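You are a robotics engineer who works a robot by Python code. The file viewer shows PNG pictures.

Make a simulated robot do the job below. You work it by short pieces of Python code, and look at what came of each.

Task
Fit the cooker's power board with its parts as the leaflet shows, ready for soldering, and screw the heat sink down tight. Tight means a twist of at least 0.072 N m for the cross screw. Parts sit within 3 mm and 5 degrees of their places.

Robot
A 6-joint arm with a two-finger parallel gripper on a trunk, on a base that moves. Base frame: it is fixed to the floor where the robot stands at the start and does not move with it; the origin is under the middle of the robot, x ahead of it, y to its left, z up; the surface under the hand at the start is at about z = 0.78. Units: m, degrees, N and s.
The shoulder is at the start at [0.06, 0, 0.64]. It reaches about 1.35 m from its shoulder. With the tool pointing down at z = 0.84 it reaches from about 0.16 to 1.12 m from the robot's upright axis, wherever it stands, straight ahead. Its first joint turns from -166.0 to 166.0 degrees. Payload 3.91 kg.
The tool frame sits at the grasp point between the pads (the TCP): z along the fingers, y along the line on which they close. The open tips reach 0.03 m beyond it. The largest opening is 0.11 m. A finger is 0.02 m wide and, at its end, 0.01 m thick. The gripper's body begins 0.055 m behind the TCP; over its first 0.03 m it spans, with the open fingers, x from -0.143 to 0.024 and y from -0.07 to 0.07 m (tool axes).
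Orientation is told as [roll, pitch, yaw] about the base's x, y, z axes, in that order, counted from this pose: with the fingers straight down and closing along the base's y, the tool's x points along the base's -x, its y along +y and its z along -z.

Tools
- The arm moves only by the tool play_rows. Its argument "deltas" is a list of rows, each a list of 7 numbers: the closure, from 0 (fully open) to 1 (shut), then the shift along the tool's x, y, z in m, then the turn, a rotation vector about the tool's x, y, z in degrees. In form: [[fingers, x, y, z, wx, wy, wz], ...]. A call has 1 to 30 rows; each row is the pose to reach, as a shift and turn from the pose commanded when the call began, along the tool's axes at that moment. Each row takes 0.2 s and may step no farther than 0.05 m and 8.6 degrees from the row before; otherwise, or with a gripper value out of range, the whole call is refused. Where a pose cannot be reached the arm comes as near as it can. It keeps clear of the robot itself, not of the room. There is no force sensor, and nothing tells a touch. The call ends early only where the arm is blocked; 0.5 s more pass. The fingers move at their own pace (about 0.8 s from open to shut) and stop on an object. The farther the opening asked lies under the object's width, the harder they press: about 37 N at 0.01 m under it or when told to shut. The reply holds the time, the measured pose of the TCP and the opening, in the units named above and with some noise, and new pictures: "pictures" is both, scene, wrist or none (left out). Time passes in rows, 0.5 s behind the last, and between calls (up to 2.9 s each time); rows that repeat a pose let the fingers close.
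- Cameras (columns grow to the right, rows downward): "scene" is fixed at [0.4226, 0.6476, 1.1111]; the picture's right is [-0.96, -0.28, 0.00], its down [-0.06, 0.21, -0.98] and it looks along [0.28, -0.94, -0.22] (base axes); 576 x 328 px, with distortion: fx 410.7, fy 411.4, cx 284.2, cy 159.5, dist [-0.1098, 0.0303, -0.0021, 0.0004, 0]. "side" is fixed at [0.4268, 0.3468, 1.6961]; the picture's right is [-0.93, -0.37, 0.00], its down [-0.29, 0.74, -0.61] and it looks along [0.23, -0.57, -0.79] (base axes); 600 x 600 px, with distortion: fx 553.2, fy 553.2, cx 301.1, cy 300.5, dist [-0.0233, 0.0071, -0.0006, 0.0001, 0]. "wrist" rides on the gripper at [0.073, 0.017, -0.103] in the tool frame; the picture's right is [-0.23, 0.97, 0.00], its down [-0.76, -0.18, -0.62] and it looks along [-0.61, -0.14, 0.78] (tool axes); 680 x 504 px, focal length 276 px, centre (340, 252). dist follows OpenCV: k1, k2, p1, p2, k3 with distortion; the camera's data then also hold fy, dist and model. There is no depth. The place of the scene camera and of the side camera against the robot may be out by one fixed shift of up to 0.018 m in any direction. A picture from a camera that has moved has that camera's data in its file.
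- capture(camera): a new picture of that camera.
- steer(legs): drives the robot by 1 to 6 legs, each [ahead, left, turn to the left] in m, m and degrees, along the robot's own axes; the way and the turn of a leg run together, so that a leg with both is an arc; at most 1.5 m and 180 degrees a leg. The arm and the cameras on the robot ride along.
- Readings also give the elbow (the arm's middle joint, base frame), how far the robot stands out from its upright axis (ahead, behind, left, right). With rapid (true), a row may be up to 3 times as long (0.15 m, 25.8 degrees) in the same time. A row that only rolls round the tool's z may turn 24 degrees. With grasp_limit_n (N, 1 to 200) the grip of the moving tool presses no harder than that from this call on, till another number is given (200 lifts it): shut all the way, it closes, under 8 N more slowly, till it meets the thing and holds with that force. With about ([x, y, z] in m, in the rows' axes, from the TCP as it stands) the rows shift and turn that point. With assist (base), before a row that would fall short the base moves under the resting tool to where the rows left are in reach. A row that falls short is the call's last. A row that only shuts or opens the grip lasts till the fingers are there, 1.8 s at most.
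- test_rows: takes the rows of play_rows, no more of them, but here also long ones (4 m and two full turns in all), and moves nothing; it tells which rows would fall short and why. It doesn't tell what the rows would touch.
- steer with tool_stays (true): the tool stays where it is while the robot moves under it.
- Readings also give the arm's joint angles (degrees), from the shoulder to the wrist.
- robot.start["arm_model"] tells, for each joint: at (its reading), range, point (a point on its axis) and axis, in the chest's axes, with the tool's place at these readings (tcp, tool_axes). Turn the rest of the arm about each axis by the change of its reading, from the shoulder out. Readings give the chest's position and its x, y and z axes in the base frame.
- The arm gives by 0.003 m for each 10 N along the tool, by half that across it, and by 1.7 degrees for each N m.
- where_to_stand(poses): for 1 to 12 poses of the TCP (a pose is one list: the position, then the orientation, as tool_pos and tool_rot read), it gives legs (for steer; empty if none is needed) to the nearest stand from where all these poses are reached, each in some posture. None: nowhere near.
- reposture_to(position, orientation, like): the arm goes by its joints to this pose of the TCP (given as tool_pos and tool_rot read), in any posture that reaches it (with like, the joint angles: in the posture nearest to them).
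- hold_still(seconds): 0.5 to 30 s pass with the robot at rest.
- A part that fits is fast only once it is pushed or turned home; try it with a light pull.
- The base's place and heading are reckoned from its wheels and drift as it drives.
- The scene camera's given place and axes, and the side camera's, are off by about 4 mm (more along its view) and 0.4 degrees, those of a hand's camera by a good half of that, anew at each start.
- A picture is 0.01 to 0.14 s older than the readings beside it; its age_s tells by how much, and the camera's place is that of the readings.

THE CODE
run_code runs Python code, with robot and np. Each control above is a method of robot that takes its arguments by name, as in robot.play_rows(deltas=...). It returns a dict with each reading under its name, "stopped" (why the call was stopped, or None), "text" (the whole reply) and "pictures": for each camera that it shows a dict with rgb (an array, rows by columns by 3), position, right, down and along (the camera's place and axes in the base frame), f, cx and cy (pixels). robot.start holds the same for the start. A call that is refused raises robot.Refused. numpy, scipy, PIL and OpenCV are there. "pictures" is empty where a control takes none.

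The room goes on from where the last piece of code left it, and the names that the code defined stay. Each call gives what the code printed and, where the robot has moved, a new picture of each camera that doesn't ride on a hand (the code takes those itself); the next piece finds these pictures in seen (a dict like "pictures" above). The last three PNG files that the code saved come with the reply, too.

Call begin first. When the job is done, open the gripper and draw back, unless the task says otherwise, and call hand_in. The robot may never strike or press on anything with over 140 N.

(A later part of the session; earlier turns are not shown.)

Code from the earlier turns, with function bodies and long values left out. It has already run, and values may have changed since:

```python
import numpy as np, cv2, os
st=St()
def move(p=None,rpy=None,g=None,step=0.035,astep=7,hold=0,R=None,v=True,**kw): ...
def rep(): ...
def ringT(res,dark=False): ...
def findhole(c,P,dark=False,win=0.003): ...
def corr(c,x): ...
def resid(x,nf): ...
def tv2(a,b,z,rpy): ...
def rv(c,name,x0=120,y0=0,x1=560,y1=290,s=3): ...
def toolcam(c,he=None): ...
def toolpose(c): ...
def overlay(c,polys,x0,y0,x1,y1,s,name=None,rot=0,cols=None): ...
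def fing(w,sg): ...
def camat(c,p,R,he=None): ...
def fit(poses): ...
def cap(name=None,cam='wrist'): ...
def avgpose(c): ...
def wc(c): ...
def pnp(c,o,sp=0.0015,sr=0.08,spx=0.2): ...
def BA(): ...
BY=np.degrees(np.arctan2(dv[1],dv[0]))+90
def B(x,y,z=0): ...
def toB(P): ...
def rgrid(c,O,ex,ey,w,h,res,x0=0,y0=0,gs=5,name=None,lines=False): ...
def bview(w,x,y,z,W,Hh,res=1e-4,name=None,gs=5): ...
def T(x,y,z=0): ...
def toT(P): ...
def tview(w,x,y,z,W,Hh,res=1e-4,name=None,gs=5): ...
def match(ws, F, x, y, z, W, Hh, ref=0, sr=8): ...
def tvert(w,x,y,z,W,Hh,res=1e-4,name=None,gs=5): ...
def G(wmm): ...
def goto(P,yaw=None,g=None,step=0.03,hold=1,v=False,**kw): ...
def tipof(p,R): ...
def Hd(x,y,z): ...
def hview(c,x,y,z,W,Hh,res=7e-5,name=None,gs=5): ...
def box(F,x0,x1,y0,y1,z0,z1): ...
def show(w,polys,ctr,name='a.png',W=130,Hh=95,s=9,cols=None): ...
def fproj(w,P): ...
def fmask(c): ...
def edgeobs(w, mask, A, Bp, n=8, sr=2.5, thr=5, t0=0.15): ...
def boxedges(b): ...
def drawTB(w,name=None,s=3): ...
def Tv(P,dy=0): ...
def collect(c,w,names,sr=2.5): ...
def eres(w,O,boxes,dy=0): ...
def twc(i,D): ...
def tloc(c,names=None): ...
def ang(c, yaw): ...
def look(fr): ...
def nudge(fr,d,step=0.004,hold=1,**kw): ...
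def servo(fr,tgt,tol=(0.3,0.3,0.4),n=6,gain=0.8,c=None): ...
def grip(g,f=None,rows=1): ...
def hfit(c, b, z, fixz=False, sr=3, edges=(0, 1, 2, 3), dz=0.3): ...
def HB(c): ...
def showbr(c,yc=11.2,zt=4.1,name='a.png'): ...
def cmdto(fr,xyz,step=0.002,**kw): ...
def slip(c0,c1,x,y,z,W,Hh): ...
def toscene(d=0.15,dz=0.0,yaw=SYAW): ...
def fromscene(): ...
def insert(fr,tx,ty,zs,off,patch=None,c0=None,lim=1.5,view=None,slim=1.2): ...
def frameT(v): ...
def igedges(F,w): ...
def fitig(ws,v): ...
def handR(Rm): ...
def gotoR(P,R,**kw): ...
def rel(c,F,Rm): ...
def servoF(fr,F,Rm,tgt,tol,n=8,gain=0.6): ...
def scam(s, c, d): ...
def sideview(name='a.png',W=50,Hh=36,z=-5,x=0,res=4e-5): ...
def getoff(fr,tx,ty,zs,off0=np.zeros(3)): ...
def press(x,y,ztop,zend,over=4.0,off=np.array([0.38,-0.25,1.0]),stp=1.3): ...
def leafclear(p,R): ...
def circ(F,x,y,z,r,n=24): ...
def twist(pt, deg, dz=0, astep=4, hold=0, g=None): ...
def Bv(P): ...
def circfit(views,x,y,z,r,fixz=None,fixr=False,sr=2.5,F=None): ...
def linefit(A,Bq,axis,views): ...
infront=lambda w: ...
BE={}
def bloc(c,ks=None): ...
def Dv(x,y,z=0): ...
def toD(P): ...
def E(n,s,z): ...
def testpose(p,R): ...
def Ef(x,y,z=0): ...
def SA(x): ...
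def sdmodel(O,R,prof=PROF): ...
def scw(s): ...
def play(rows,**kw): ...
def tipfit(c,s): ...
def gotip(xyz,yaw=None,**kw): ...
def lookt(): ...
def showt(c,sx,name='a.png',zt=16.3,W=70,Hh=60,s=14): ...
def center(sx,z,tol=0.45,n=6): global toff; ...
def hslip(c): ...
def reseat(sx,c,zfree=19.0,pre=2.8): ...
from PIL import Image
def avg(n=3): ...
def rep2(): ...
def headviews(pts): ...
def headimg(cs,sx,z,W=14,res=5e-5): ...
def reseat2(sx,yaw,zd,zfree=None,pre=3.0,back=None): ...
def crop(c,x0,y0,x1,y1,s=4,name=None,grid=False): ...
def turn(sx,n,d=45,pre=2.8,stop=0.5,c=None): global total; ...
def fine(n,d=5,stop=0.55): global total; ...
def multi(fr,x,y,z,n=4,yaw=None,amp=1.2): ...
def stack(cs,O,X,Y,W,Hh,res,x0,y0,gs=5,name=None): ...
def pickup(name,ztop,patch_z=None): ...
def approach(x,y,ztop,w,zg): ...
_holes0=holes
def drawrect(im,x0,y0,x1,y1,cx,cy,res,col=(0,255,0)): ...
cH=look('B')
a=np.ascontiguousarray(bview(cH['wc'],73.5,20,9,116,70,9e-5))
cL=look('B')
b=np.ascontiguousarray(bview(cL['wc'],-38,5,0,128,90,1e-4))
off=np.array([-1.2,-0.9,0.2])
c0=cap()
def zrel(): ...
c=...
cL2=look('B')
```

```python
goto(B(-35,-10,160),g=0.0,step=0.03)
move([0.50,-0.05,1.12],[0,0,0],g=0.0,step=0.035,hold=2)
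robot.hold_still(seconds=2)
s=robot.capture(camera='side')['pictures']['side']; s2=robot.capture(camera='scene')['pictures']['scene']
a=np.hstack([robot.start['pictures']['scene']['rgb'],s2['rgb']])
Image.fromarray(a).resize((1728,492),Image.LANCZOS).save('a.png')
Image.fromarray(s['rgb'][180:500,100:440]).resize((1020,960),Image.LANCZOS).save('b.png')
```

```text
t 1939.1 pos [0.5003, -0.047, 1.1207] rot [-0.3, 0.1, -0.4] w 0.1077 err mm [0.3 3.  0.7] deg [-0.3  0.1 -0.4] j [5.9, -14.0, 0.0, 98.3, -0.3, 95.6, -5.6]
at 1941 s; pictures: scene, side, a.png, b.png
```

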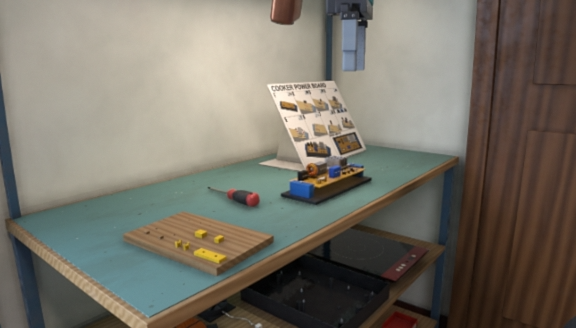

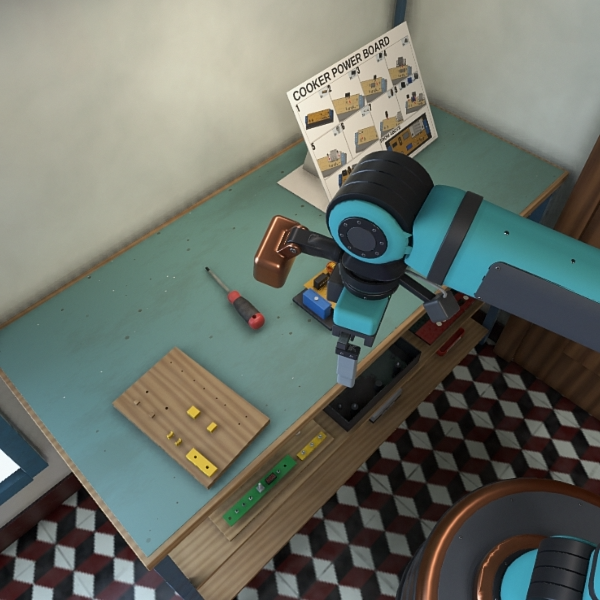

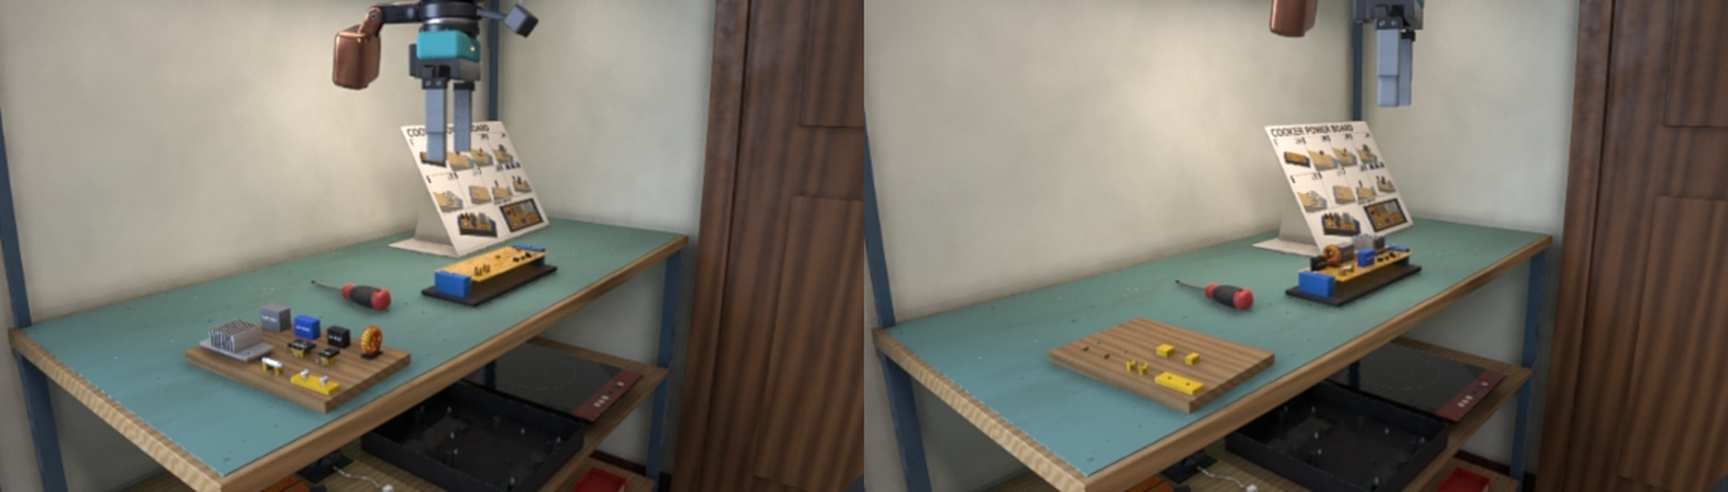

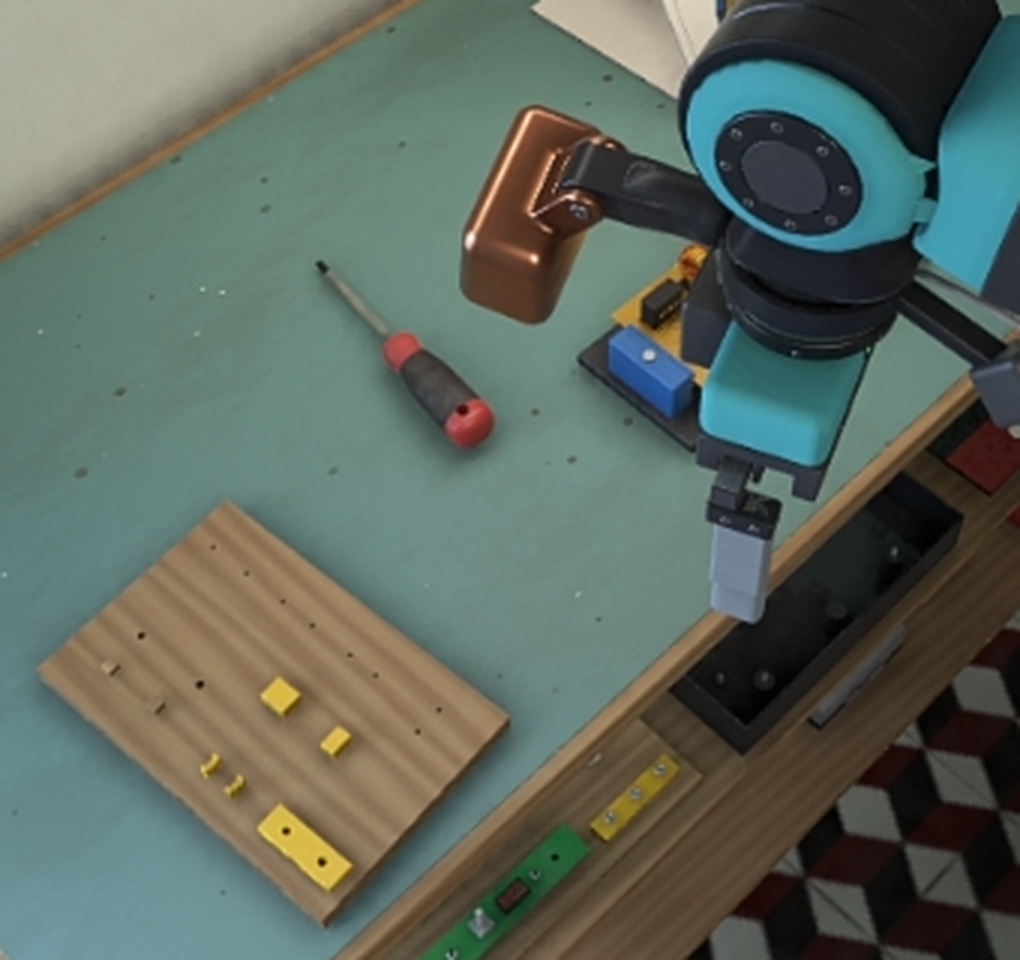

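Request:
hand_in()

```text
Handed in.
```

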